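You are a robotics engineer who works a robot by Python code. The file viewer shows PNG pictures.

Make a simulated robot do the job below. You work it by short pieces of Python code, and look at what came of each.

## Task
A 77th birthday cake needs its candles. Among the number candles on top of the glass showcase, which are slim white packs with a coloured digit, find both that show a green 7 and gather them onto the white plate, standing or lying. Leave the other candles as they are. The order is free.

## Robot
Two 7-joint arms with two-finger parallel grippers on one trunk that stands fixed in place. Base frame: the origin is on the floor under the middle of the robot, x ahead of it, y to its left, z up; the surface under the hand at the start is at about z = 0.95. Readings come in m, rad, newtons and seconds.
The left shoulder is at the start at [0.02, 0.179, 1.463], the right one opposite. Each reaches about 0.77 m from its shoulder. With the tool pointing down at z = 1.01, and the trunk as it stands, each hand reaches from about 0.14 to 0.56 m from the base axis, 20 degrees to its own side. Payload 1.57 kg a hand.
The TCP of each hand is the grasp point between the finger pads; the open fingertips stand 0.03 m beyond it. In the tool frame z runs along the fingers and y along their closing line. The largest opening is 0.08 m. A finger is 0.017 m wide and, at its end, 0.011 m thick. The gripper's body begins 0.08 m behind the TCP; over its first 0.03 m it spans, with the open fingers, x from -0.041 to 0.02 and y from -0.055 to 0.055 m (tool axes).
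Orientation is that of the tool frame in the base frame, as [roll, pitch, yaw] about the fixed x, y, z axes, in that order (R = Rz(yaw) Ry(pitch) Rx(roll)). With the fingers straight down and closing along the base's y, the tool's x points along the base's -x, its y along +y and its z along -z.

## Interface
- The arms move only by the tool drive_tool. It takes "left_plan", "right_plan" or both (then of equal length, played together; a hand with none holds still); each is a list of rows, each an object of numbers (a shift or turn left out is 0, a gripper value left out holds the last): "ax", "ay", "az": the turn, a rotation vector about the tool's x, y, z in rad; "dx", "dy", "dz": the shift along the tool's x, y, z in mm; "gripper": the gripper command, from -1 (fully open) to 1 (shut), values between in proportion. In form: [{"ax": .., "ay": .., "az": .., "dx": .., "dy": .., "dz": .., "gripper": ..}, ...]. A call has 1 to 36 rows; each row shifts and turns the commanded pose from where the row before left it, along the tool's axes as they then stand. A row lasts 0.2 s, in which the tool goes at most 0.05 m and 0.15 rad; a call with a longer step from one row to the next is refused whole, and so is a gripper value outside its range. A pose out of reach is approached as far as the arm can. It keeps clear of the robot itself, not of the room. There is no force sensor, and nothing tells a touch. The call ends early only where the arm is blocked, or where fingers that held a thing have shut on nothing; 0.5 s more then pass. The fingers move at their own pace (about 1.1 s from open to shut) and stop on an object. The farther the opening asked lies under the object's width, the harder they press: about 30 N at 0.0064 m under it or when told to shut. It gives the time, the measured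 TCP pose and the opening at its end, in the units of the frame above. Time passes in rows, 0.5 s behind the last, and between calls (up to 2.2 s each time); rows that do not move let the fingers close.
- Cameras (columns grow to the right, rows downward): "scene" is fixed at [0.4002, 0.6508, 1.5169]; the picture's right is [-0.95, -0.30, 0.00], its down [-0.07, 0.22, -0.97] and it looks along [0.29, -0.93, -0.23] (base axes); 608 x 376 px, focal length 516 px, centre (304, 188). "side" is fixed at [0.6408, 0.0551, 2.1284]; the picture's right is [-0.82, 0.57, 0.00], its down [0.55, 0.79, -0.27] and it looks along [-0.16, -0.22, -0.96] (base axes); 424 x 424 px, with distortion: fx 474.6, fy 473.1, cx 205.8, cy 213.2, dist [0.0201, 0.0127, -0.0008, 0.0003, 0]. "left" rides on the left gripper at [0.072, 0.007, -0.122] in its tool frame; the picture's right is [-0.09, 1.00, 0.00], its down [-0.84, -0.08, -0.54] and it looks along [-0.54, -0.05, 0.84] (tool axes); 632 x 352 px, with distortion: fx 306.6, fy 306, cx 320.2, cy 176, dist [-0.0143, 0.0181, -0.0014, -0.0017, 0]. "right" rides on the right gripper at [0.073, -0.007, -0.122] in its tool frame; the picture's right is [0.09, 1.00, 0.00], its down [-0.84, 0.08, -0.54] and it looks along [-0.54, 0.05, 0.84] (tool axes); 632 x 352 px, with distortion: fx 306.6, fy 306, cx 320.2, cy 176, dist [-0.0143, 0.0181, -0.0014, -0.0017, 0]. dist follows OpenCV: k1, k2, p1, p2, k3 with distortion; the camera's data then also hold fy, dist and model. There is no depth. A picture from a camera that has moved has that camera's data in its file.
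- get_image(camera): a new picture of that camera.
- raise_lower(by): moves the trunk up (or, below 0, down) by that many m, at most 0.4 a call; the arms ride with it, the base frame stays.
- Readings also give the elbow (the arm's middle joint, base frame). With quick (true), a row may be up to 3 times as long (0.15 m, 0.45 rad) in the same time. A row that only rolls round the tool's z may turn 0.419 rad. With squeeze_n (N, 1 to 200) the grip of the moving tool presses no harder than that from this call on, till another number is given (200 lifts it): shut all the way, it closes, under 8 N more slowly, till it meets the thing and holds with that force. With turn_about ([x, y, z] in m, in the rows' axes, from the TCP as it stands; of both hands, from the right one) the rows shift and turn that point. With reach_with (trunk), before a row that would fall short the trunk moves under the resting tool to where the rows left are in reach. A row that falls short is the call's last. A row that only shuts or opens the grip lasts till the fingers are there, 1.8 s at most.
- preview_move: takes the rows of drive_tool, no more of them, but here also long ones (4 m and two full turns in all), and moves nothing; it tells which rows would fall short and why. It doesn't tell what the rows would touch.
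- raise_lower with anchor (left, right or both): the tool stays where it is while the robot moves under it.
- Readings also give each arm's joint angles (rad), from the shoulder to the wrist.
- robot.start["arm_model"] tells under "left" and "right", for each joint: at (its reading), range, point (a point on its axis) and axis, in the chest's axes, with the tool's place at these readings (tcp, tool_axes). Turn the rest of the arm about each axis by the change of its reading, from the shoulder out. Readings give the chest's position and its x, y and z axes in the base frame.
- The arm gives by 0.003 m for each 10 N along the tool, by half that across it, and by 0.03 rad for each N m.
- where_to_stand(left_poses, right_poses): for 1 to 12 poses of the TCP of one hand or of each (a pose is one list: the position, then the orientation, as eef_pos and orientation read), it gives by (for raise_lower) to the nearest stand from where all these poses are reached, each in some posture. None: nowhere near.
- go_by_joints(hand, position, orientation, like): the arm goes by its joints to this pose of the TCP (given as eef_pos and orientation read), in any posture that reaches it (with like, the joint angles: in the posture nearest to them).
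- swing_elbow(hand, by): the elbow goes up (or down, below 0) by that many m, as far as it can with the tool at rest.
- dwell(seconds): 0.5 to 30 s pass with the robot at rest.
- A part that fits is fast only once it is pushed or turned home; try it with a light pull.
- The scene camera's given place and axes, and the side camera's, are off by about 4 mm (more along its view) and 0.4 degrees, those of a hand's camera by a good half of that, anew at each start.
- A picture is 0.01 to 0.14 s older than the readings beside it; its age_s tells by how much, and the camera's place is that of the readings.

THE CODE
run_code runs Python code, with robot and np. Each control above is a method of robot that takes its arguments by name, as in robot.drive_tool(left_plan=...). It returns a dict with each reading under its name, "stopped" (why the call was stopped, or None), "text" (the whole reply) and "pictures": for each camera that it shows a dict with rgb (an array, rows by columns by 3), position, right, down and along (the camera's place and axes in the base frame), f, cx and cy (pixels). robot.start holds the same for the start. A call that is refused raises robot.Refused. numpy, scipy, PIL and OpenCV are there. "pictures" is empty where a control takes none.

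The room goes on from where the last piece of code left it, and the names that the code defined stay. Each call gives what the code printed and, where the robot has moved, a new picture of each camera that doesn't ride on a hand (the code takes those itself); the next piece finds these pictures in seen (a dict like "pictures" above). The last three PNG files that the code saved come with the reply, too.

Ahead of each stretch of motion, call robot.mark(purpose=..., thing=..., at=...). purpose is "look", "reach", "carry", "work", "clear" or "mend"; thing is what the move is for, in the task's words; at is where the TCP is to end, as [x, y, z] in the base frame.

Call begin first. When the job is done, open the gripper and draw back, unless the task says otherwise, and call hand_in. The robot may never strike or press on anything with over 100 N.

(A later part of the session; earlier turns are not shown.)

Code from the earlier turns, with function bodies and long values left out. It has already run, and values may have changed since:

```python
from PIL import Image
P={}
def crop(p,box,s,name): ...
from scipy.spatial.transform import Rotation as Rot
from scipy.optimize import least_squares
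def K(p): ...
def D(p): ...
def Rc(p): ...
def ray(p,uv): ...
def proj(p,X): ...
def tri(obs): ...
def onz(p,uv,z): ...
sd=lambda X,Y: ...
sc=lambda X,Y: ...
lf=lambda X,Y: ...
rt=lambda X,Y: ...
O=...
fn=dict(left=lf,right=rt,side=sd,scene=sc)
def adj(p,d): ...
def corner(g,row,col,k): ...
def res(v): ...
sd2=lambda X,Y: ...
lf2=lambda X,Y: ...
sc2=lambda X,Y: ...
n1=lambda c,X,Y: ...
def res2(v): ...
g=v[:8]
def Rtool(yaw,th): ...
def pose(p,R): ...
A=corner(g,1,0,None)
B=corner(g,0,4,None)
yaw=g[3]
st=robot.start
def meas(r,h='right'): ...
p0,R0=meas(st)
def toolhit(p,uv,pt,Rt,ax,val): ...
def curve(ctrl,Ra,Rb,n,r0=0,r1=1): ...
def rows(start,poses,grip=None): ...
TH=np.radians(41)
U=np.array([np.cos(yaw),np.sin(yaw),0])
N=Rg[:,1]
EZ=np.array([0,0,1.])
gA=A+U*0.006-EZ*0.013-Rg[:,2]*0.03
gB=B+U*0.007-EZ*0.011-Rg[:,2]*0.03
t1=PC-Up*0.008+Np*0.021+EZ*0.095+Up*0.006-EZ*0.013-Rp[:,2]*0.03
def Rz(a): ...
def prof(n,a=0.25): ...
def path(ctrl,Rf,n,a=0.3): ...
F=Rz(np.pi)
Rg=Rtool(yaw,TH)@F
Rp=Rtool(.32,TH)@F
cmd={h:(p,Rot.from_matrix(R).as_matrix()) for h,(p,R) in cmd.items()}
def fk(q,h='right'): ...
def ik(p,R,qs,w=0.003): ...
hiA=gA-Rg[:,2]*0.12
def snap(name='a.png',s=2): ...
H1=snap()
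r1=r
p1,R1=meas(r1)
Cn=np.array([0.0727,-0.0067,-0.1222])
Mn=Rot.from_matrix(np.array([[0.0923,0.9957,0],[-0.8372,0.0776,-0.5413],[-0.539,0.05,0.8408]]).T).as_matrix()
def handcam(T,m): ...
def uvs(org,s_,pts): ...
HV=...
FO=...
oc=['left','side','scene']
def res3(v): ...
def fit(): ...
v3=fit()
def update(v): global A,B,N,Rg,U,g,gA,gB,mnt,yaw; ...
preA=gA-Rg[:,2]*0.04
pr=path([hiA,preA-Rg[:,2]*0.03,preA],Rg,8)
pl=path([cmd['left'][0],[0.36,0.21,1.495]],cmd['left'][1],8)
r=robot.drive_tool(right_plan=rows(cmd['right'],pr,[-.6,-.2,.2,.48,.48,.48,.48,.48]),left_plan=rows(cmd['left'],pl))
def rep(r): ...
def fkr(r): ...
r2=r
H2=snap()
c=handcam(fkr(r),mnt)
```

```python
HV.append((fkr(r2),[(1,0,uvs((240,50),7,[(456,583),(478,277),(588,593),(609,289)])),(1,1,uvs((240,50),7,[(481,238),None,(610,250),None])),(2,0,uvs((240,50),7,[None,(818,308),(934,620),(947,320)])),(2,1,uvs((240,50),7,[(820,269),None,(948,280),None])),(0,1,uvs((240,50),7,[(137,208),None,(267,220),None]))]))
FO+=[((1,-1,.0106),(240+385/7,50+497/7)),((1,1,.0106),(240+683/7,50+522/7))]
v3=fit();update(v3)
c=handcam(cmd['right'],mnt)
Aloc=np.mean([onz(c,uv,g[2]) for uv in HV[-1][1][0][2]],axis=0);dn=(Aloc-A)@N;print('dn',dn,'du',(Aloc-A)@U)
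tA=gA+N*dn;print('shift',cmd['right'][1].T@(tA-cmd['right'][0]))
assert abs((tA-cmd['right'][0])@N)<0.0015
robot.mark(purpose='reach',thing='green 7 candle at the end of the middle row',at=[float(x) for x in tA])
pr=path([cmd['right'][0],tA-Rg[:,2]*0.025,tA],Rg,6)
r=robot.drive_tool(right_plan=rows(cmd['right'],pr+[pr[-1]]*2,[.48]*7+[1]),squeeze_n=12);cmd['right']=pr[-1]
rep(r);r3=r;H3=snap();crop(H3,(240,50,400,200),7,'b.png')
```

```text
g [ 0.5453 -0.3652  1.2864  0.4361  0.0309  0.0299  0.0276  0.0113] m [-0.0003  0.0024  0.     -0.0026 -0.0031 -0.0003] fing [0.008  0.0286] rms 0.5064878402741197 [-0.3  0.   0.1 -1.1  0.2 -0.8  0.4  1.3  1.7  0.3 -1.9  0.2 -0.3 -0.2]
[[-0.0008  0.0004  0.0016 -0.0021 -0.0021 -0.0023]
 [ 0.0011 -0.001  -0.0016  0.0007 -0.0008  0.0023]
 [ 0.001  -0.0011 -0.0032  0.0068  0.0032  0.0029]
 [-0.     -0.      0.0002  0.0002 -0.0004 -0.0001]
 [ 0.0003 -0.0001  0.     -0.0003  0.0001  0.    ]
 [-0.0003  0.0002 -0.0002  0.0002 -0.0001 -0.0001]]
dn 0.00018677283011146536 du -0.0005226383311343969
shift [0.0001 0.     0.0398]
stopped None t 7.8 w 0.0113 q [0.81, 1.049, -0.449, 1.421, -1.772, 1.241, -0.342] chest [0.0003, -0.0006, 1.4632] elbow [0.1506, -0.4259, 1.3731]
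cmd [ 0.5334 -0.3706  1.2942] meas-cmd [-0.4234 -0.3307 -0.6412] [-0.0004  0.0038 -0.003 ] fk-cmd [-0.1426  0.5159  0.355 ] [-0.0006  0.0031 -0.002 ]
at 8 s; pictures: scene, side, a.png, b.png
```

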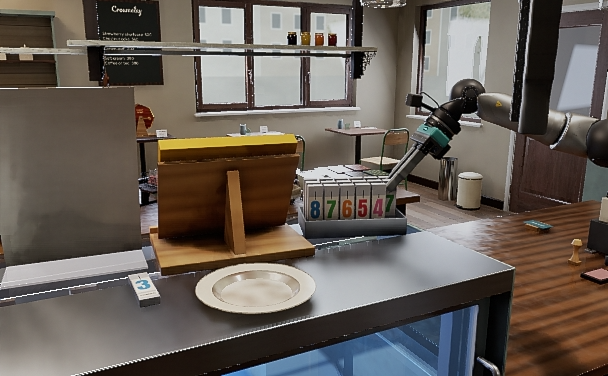

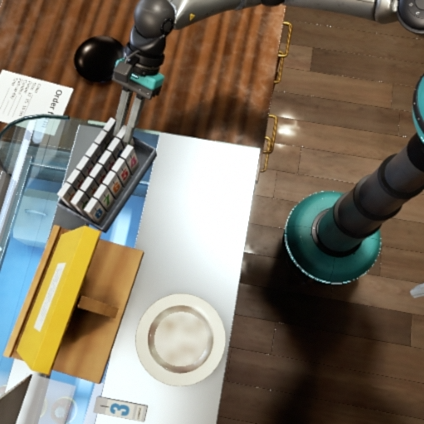

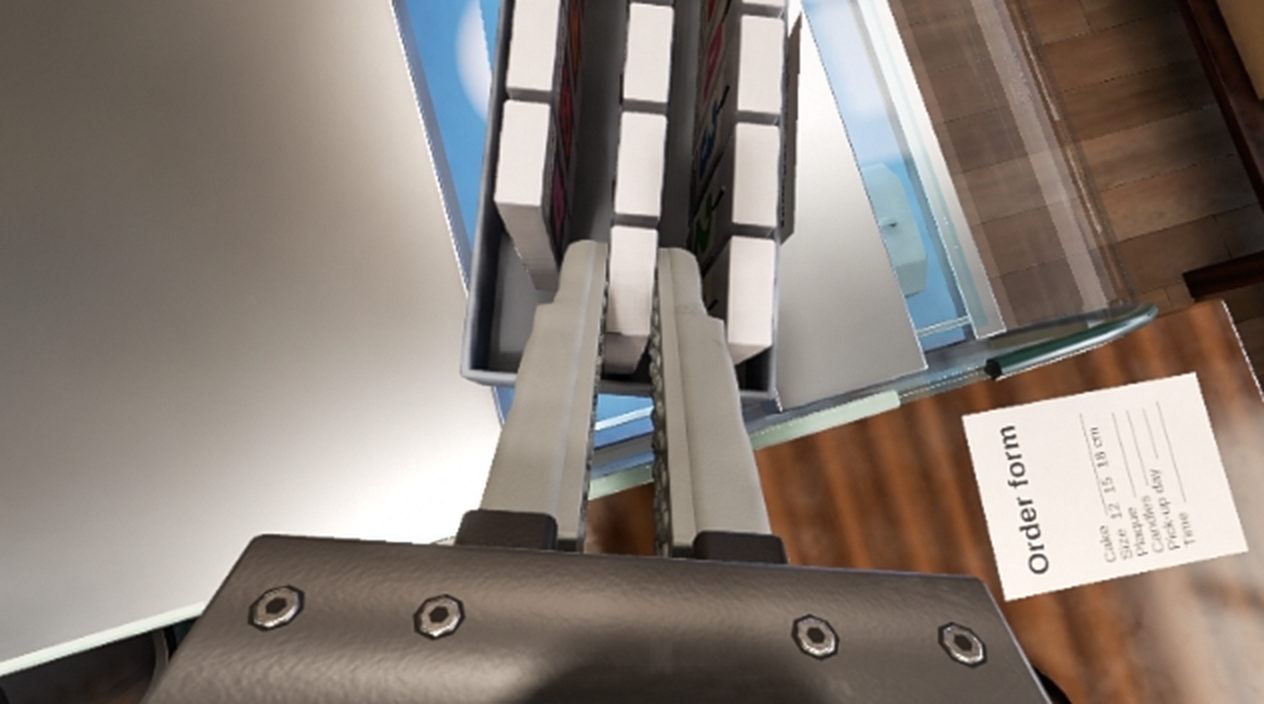

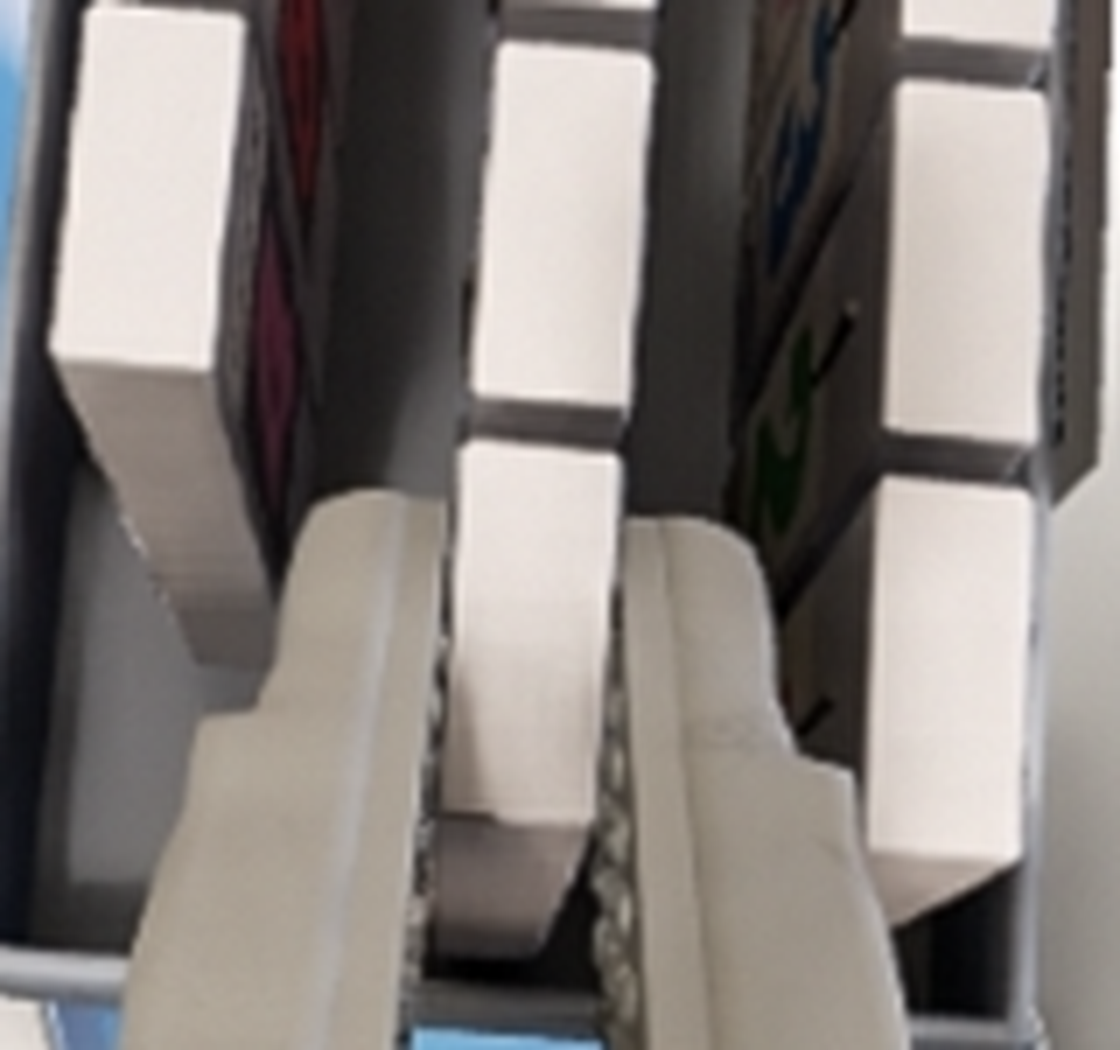

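```python
PC=np.array([0.674,0.018,1.193]);YP=0.32;Rp=Rtool(YP,TH)@F;Up=np.array([np.cos(YP),np.sin(YP),0]);Np=np.cross(EZ,Up)
offA=Rg.T@(tA-A)
t1=PC-Up*0.006+Np*0.022+EZ*0.095+Rp@offA
def Rblend(y0,y1,a,b):
    def f(s_):
        q=np.clip((s_-a)/(b-a),0,1);q=q*q*(3-2*q);return Rtool(y0+(y1-y0)*q,TH)@F
    return f
h1=t1+EZ*0.018
pr=path([tA,tA+EZ*0.06-U*0.003,tA+EZ*0.125-U*0.01,np.array([0.52,-0.27,1.42]),np.array([0.55,-0.08,1.385]),h1+EZ*0.04,h1],Rblend(yaw,YP,0.3,0.9),26,0.3)
print(np.array([p for p,R in pr]).round(3))
rr=rows(cmd['right'],pr);pv=robot.preview_move(right_plan=rr)['text'];print(pv)
assert 'every row' in pv
robot.mark(purpose='carry',thing='first green 7 candle to the white plate',at=[float(x) for x in t1])
r=robot.drive_tool(right_plan=rr);cmd['right']=pr[-1]
rep(r);r4=r;H4=snap(s=3);S4=robot.get_image(camera='scene')['pictures']['scene'];crop(S4,(180,170,340,330),7,'b.png')
L4=robot.get_image(camera='left')['pictures']['left'];crop(L4,(0,0,632,352),2,'c.png')
```

```text
[[ 0.533 -0.371  1.296]
 [ 0.533 -0.371  1.302]
 [ 0.533 -0.371  1.312]
 [ 0.532 -0.371  1.326]
 [ 0.531 -0.371  1.344]
 [ 0.529 -0.37   1.366]
 [ 0.527 -0.365  1.391]
 [ 0.524 -0.344  1.411]
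 [ 0.523 -0.314  1.417]
 [ 0.524 -0.283  1.417]
 [ 0.526 -0.252  1.414]
 [ 0.53  -0.221  1.409]
 [ 0.535 -0.191  1.405]
 [ 0.541 -0.161  1.399]
 [ 0.55  -0.132  1.393]
 [ 0.561 -0.103  1.388]
 [ 0.574 -0.076  1.381]
 [ 0.589 -0.05   1.375]
 [ 0.604 -0.025  1.368]
 [ 0.619 -0.005  1.36 ]
 [ 0.631  0.011  1.351]
 [ 0.64   0.022  1.341]
 [ 0.646  0.029  1.331]
 [ 0.648  0.032  1.322]
 [ 0.649  0.033  1.316]
 [ 0.649  0.033  1.314]]
every row is in reach
stopped stopped in row 8 (right hand): the held thing left the tool; the commanded pose is now the measured one t 9.7 w 0.0 q [1.07, 1.04, -0.468, 1.428, -1.773, 1.471, -0.258] chest [0.0004, -0.0005, 1.4632] elbow [0.1728, -0.4253, 1.4095]
cmd [0.649  0.0331 1.3139] meas-cmd [-121.3609 -397.4756   75.4134] [-0.0014  0.0022  0.1136] fk-cmd [-121.7562 -396.731    76.6855] [-0.0025  0.0004  0.1134]
at 10 s; pictures: scene, side, a.png, b.png, c.png
```

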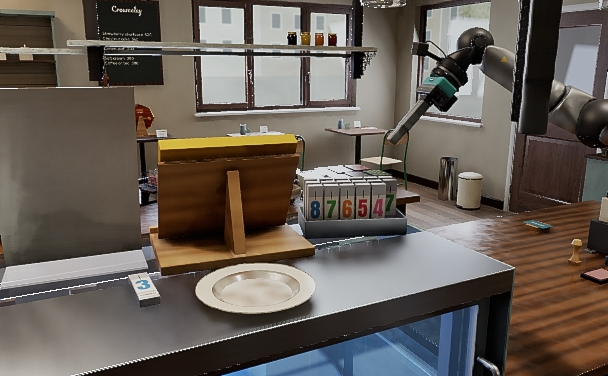

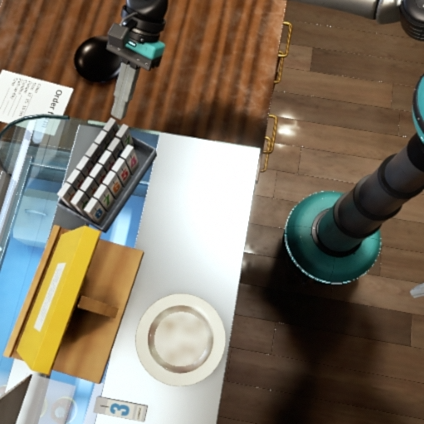

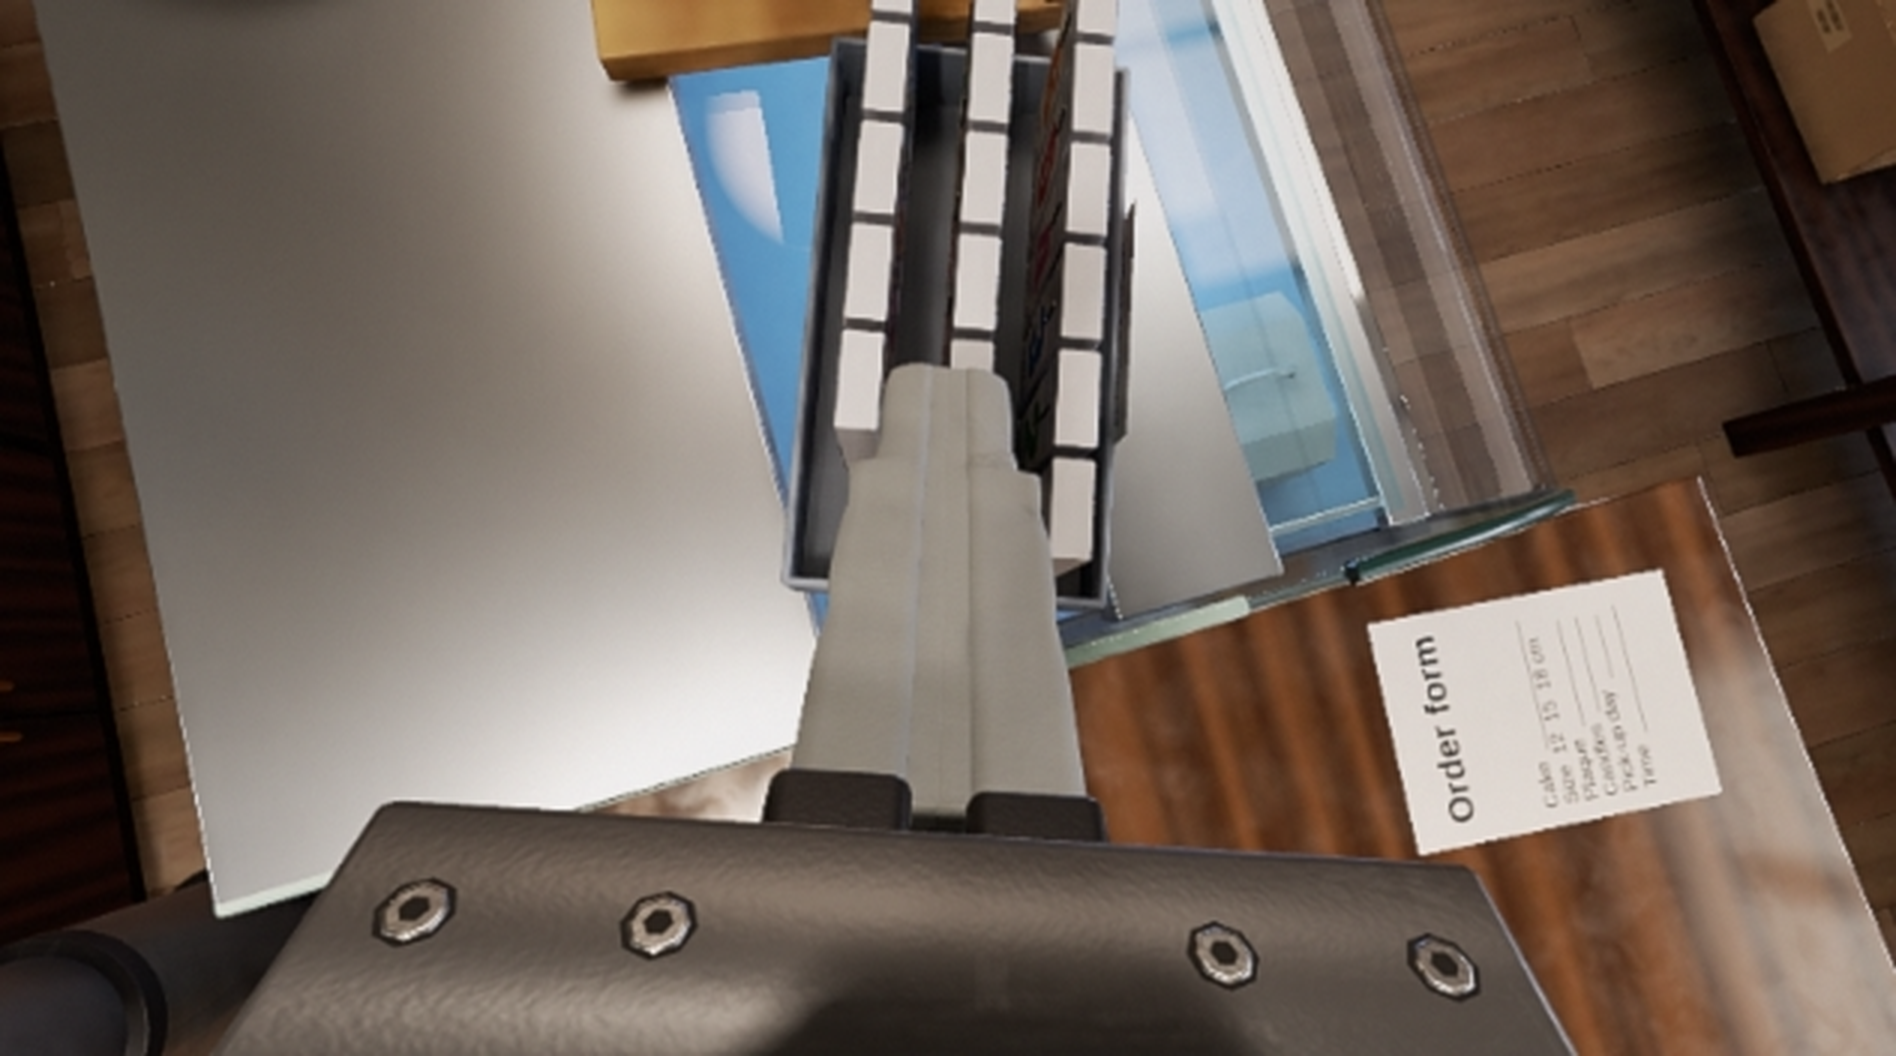

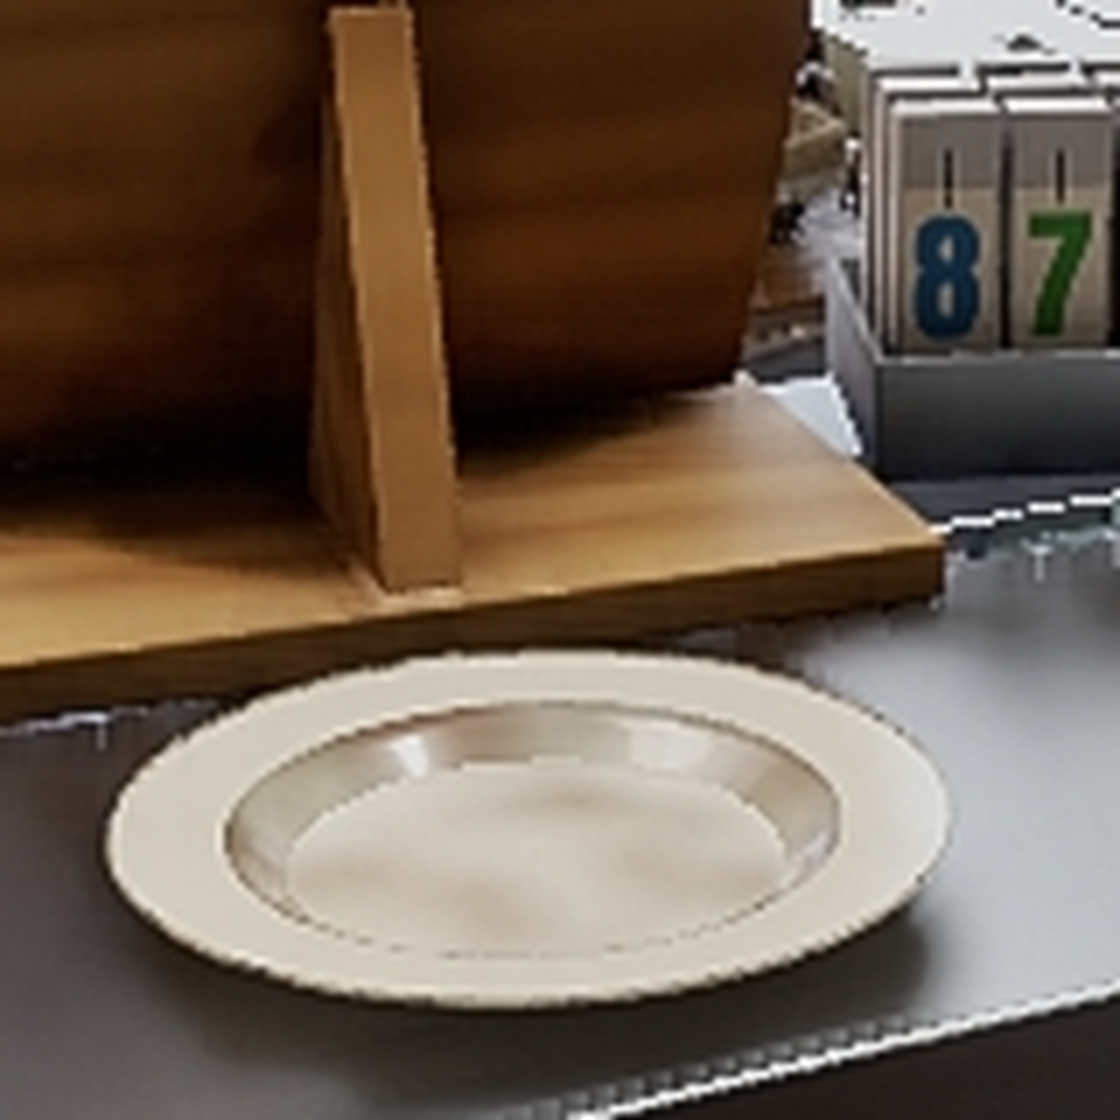

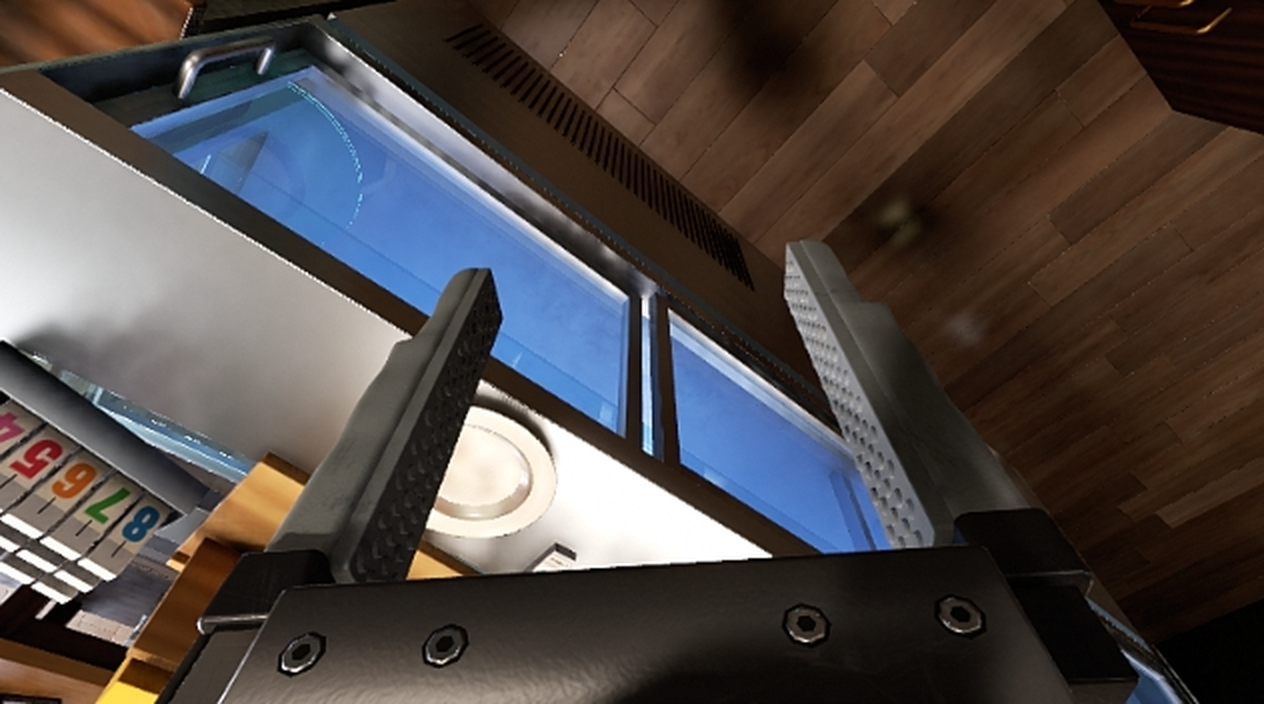

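```python
print(r3['text']);print(r4['text'])
D4=robot.get_image(camera='side')['pictures']['side']
def pair(ps,box,s_,name):
    ims=[np.array(Image.fromarray(p['rgb']).crop(box).resize(((box[2]-box[0])*s_,(box[3]-box[1])*s_),Image.LANCZOS)) for p in ps]
    Image.fromarray(np.hstack(ims)).save(name)
print(r3['pictures'].keys())
S3=r3['pictures'].get('scene',P['scene'])
pair([P['scene'],S3,S4],(360,160,415,240),10,'a.png');pair([P['side'],D4],(90,110,160,180),10,'b.png')
pair([H2,H3,H4],(280,100,360,200),7,'c.png')
```

```text
t: 7.8
left_eef_pos: [0.3607, 0.2097, 1.4936]
left_orientation: [-3.141, 0.0, -3.139]
left_gripper_width: 0.0802
left_joint angles: [2.361, 0.853, -1.813, 1.67, -1.019, 1.878, -2.3]
left_elbow: [0.1729, 0.3813, 1.61]
right_eef_pos: [0.533, -0.3709, 1.2936]
right_orientation: [-3.14, -0.712, 0.432]
right_gripper_width: 0.0113
right_joint angles: [0.81, 1.049, -0.449, 1.421, -1.772, 1.241, -0.342]
right_elbow: [0.1506, -0.4259, 1.3731]
right joints allow a turn about the tool's z of: [3.84, -2.618]
trunk travel left (down, up): [-0.516, 0.054]
chest position: [0.0003, -0.0006, 1.4632]
chest axes: [[1.0, 0.0, 0.0], [0.0, 1.0, 0.0], [0.0, 0.0, 1.0]]
t: 9.7
left_eef_pos: [0.3607, 0.2097, 1.4935]
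left_orientation: [-3.141, 0.0, -3.139]
left_gripper_width: 0.0802
left_joint angles: [2.361, 0.853, -1.813, 1.67, -1.019, 1.878, -2.3]
left_elbow: [0.1729, 0.3813, 1.61]
right_eef_pos: [0.5276, -0.3644, 1.3893]
right_orientation: [3.141, -0.713, 0.434]
right_gripper_width: 0.0
right_joint angles: [1.07, 1.04, -0.468, 1.428, -1.773, 1.471, -0.258]
right_elbow: [0.1728, -0.4253, 1.4095]
right joints allow a turn about the tool's z of: [3.316, -2.618]
trunk travel left (down, up): [-0.516, 0.054]
chest position: [0.0004, -0.0005, 1.4632]
chest axes: [[1.0, 0.0, -0.0001], [0.0, 1.0, 0.0], [0.0001, 0.0, 1.0]]
stopped in row 8 (right hand): the held thing left the tool; the commanded pose is now the measured one
dict_keys([])
at 10 s; pictures: a.png, b.png, c.png
```

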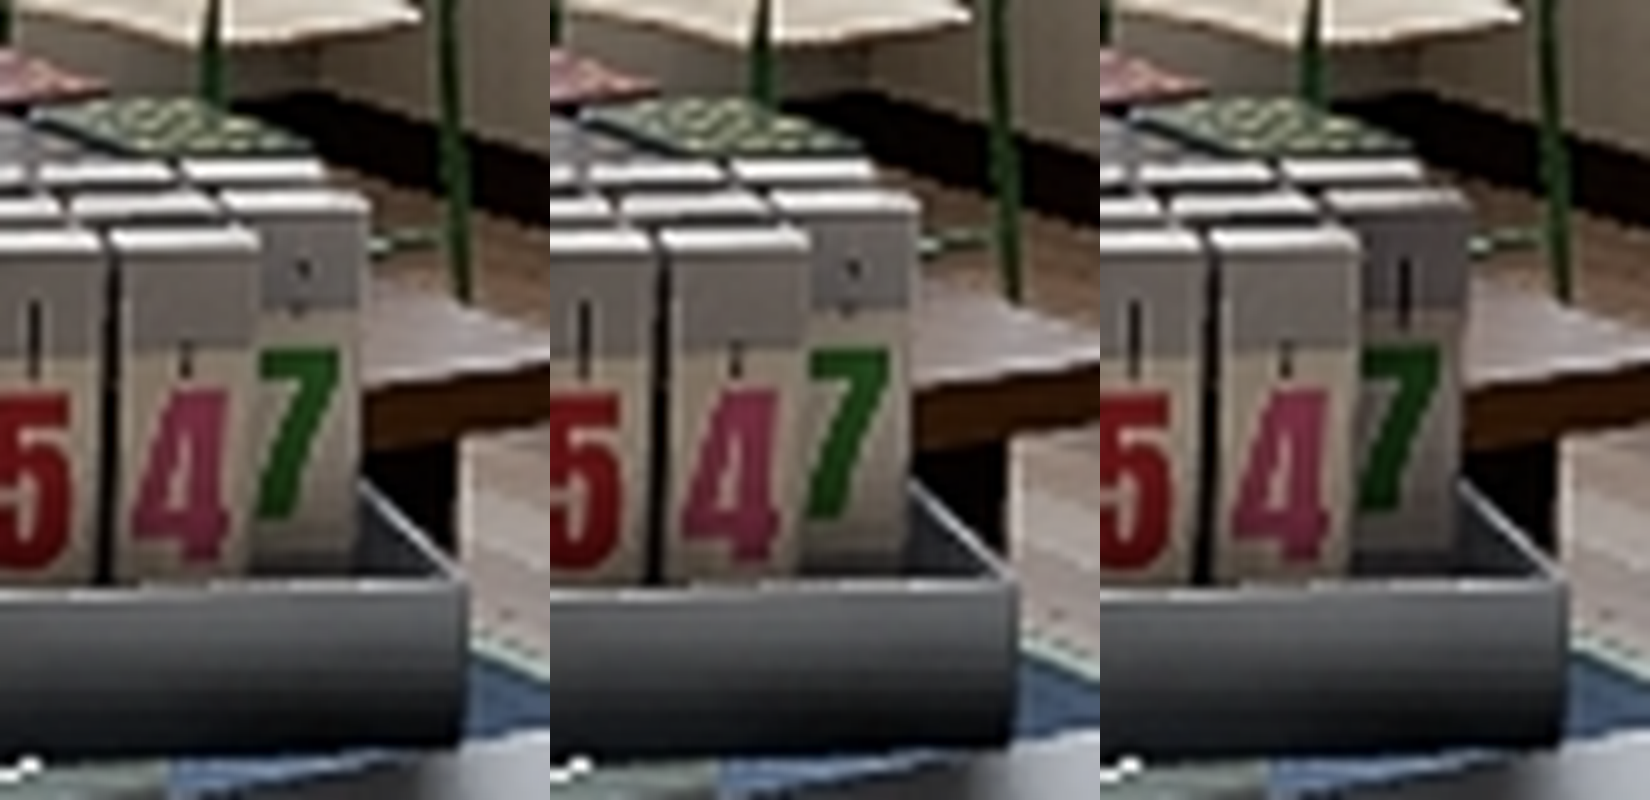

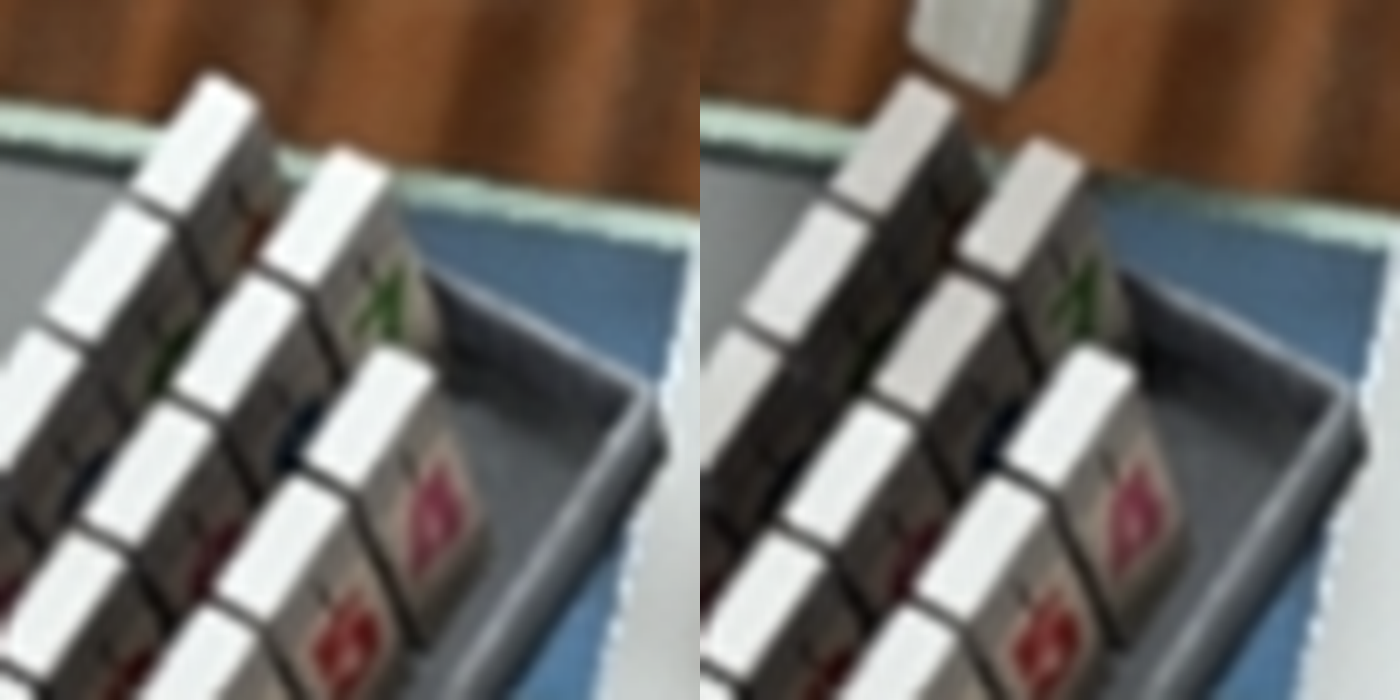

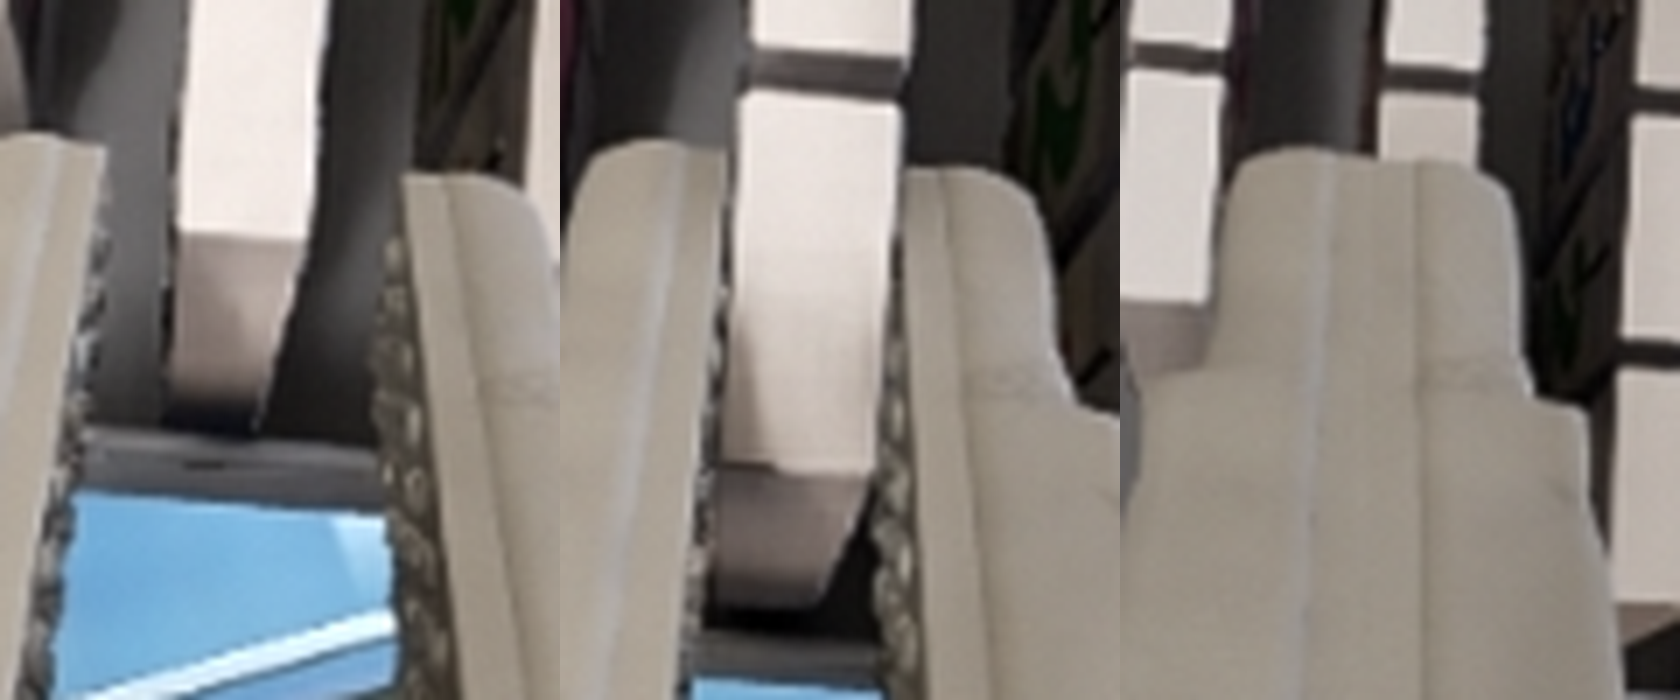

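```python
a,S=meas(r4);b,T=fkr(r4)
cmd['right']=((a+2*b)/3,Rot.from_matrix([S,T]).mean().as_matrix())
A2=A-N*0.0013-U*0.0007
gA2=A2+U*0.005-EZ*0.025-Rg[:,2]*0.029
pre=gA2-Rg[:,2]*0.05
pr=path([cmd['right'][0],pre-Rg[:,2]*0.012+EZ*0.01,pre],Rg,7)
robot.mark(purpose='mend',thing='green 7 candle that slipped from the fingers',at=[float(x) for x in gA2])
r=robot.drive_tool(right_plan=rows(cmd['right'],pr,0.48),squeeze_n=200);cmd['right']=pr[-1]
rep(r);r5=r;H5=snap();crop(H5,(240,50,400,200),7,'b.png')
c=handcam(fkr(r),mnt)
for rc in[(1,0),(1,1),(2,0),(0,1)]:
    print(rc,((proj(c,np.array([corner(g,*rc,k) for k in range(4)]))-[240,50])*7).round().tolist())
```

```text
stopped None t 11.7 w 0.021 q [0.757, 1.178, -0.4, 1.517, -1.674, 1.253, -0.321] chest [0.0004, -0.0005, 1.4632] elbow [0.121, -0.4439, 1.3934]
cmd [ 0.5028 -0.3865  1.321 ] meas-cmd [ 0.123  -0.2102 -1.5767] [-0.0015  0.0022 -0.0024] fk-cmd [0.731  0.2138 0.1062] [-0.0021 -0.0003 -0.0041]
(1, 0) [[444.0, 478.0], [467.0, 170.0], [578.0, 489.0], [598.0, 182.0]]
(1, 1) [[469.0, 134.0], [491.0, -160.0], [600.0, 146.0], [619.0, -147.0]]
(2, 0) [[795.0, 508.0], [811.0, 201.0], [926.0, 519.0], [939.0, 213.0]]
(0, 1) [[120.0, 101.0], [149.0, -195.0], [253.0, 114.0], [279.0, -182.0]]
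at 12 s; pictures: scene, side, a.png, b.png
```

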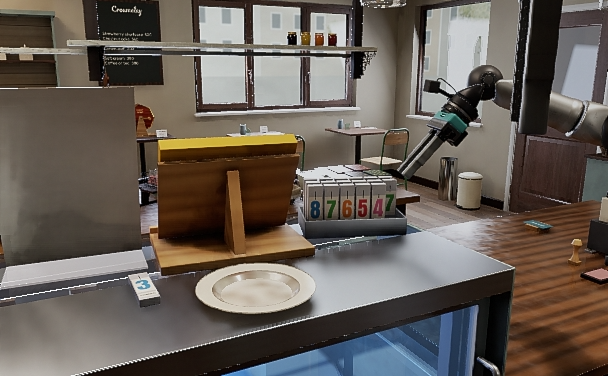

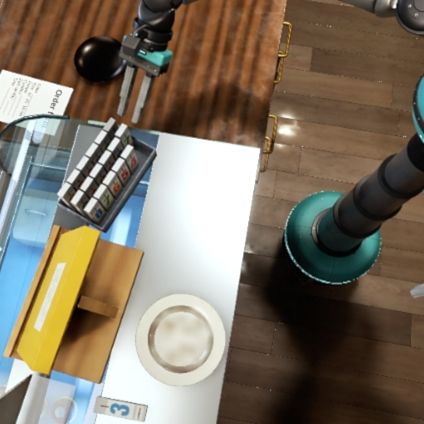

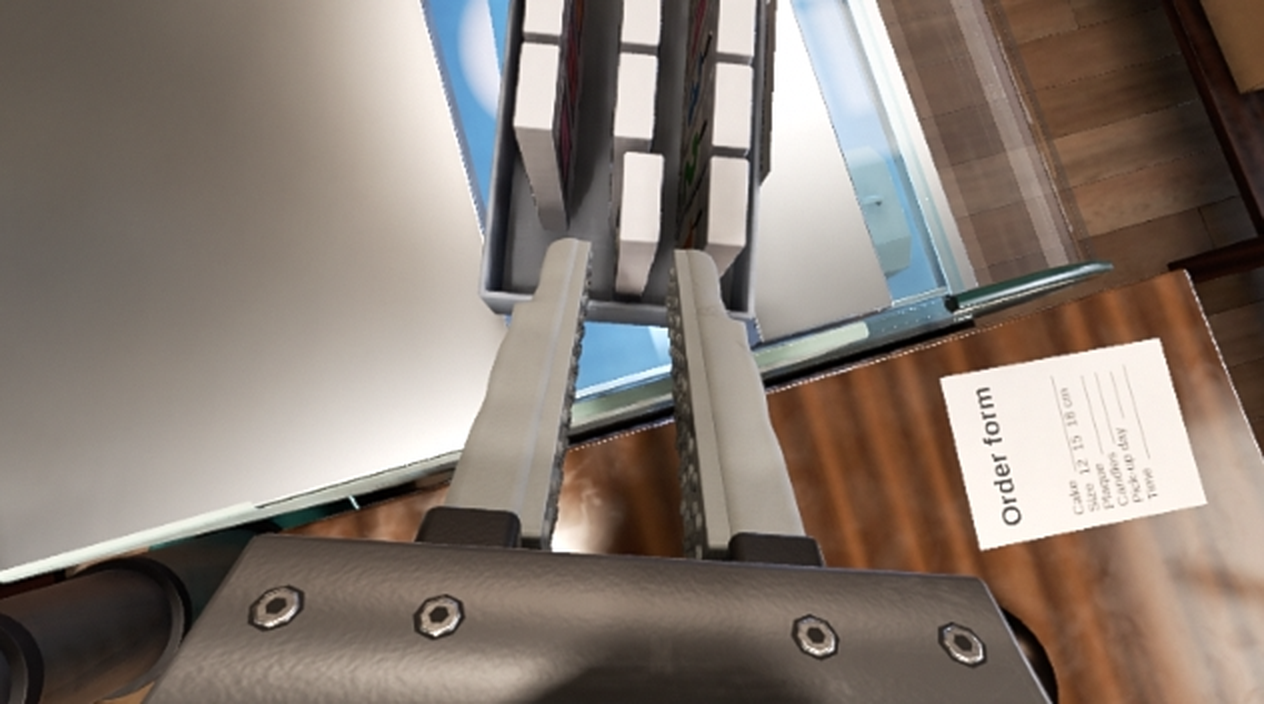

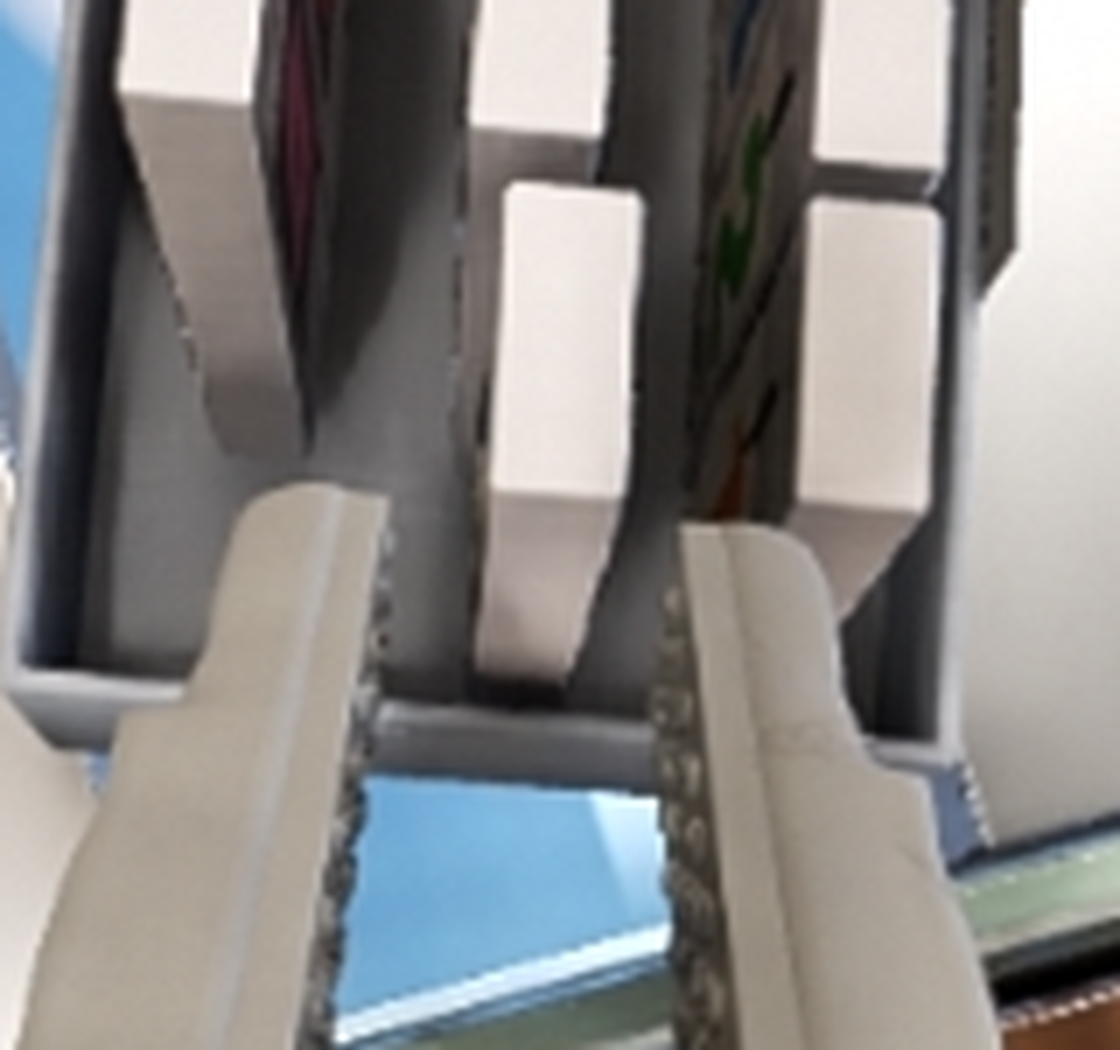

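```python
c=handcam(cmd['right'],mnt)
pts=np.array([onz(c,uv,g[2]) for uv in uvs((240,50),7,[(489,490),(506,181),(623,499),(641,190)])]);A2=pts.mean(0)
bk=np.array([onz(c,uv,g[2]) for uv in uvs((240,50),7,[(798,502),(809,196),(926,513),(939,207)])])
print('pack n',(pts-A)@N*1000,'u',(pts-A)@U*1000,'back n',(bk-A)@N*1000)
tA=A2+N*0.0009+U*0.006-EZ*0.024-Rg[:,2]*0.029
print('shift',cmd['right'][1].T@(tA-cmd['right'][0]))
pr=path([cmd['right'][0],tA-Rg[:,2]*0.045,tA-Rg[:,2]*0.04,tA-Rg[:,2]*0.03,tA],Rg,9,0.4)
print([(Rg.T@(p-tA)*1000).round(1).tolist() for p,R in pr])
robot.mark(purpose='mend',thing='green 7 candle that slipped from the fingers',at=[float(x) for x in tA])
r=robot.drive_tool(right_plan=rows(cmd['right'],pr+[pr[-1]]*2,[.58]*10+[1]));cmd['right']=pr[-1]
rep(r);r6=r;H6=snap();crop(H6,(240,50,400,200),7,'b.png')
S6=robot.get_image(camera='scene')['pictures']['scene'];crop(S6,(350,140,440,240),10,'c.png')
```

```text
pack n [ 2.1087  2.6495 -9.2142 -9.0078] u [-15.2959  12.3308 -15.0673  12.6767] back n [-24.0932 -23.6197 -35.1214 -35.0616]
shift [0.0009 0.0012 0.0495]
[[-0.7, -0.9, -48.3], [-0.2, -0.2, -44.5], [-0.0, 0.0, -38.1], [-0.0, 0.0, -29.4], [-0.0, -0.0, -20.2], [0.0, -0.0, -11.5], [0.0, 0.0, -5.1], [-0.0, -0.0, -1.3], [0.0, 0.0, 0.0]]
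stopped None t 14.2 w 0.0114 q [0.791, 1.059, -0.464, 1.414, -1.759, 1.204, -0.356] chest [0.0003, -0.0005, 1.4632] elbow [0.1462, -0.4265, 1.3712]
cmd [ 0.5333 -0.3735  1.2842] meas-cmd [-1.0301 -0.8607  0.4588] [-0.0019  0.0031 -0.0024] fk-cmd [-0.2085  0.5292  0.5316] [-0.0012 -0.0001 -0.0035]
at 14 s; pictures: scene, side, a.png, b.png, c.png
```

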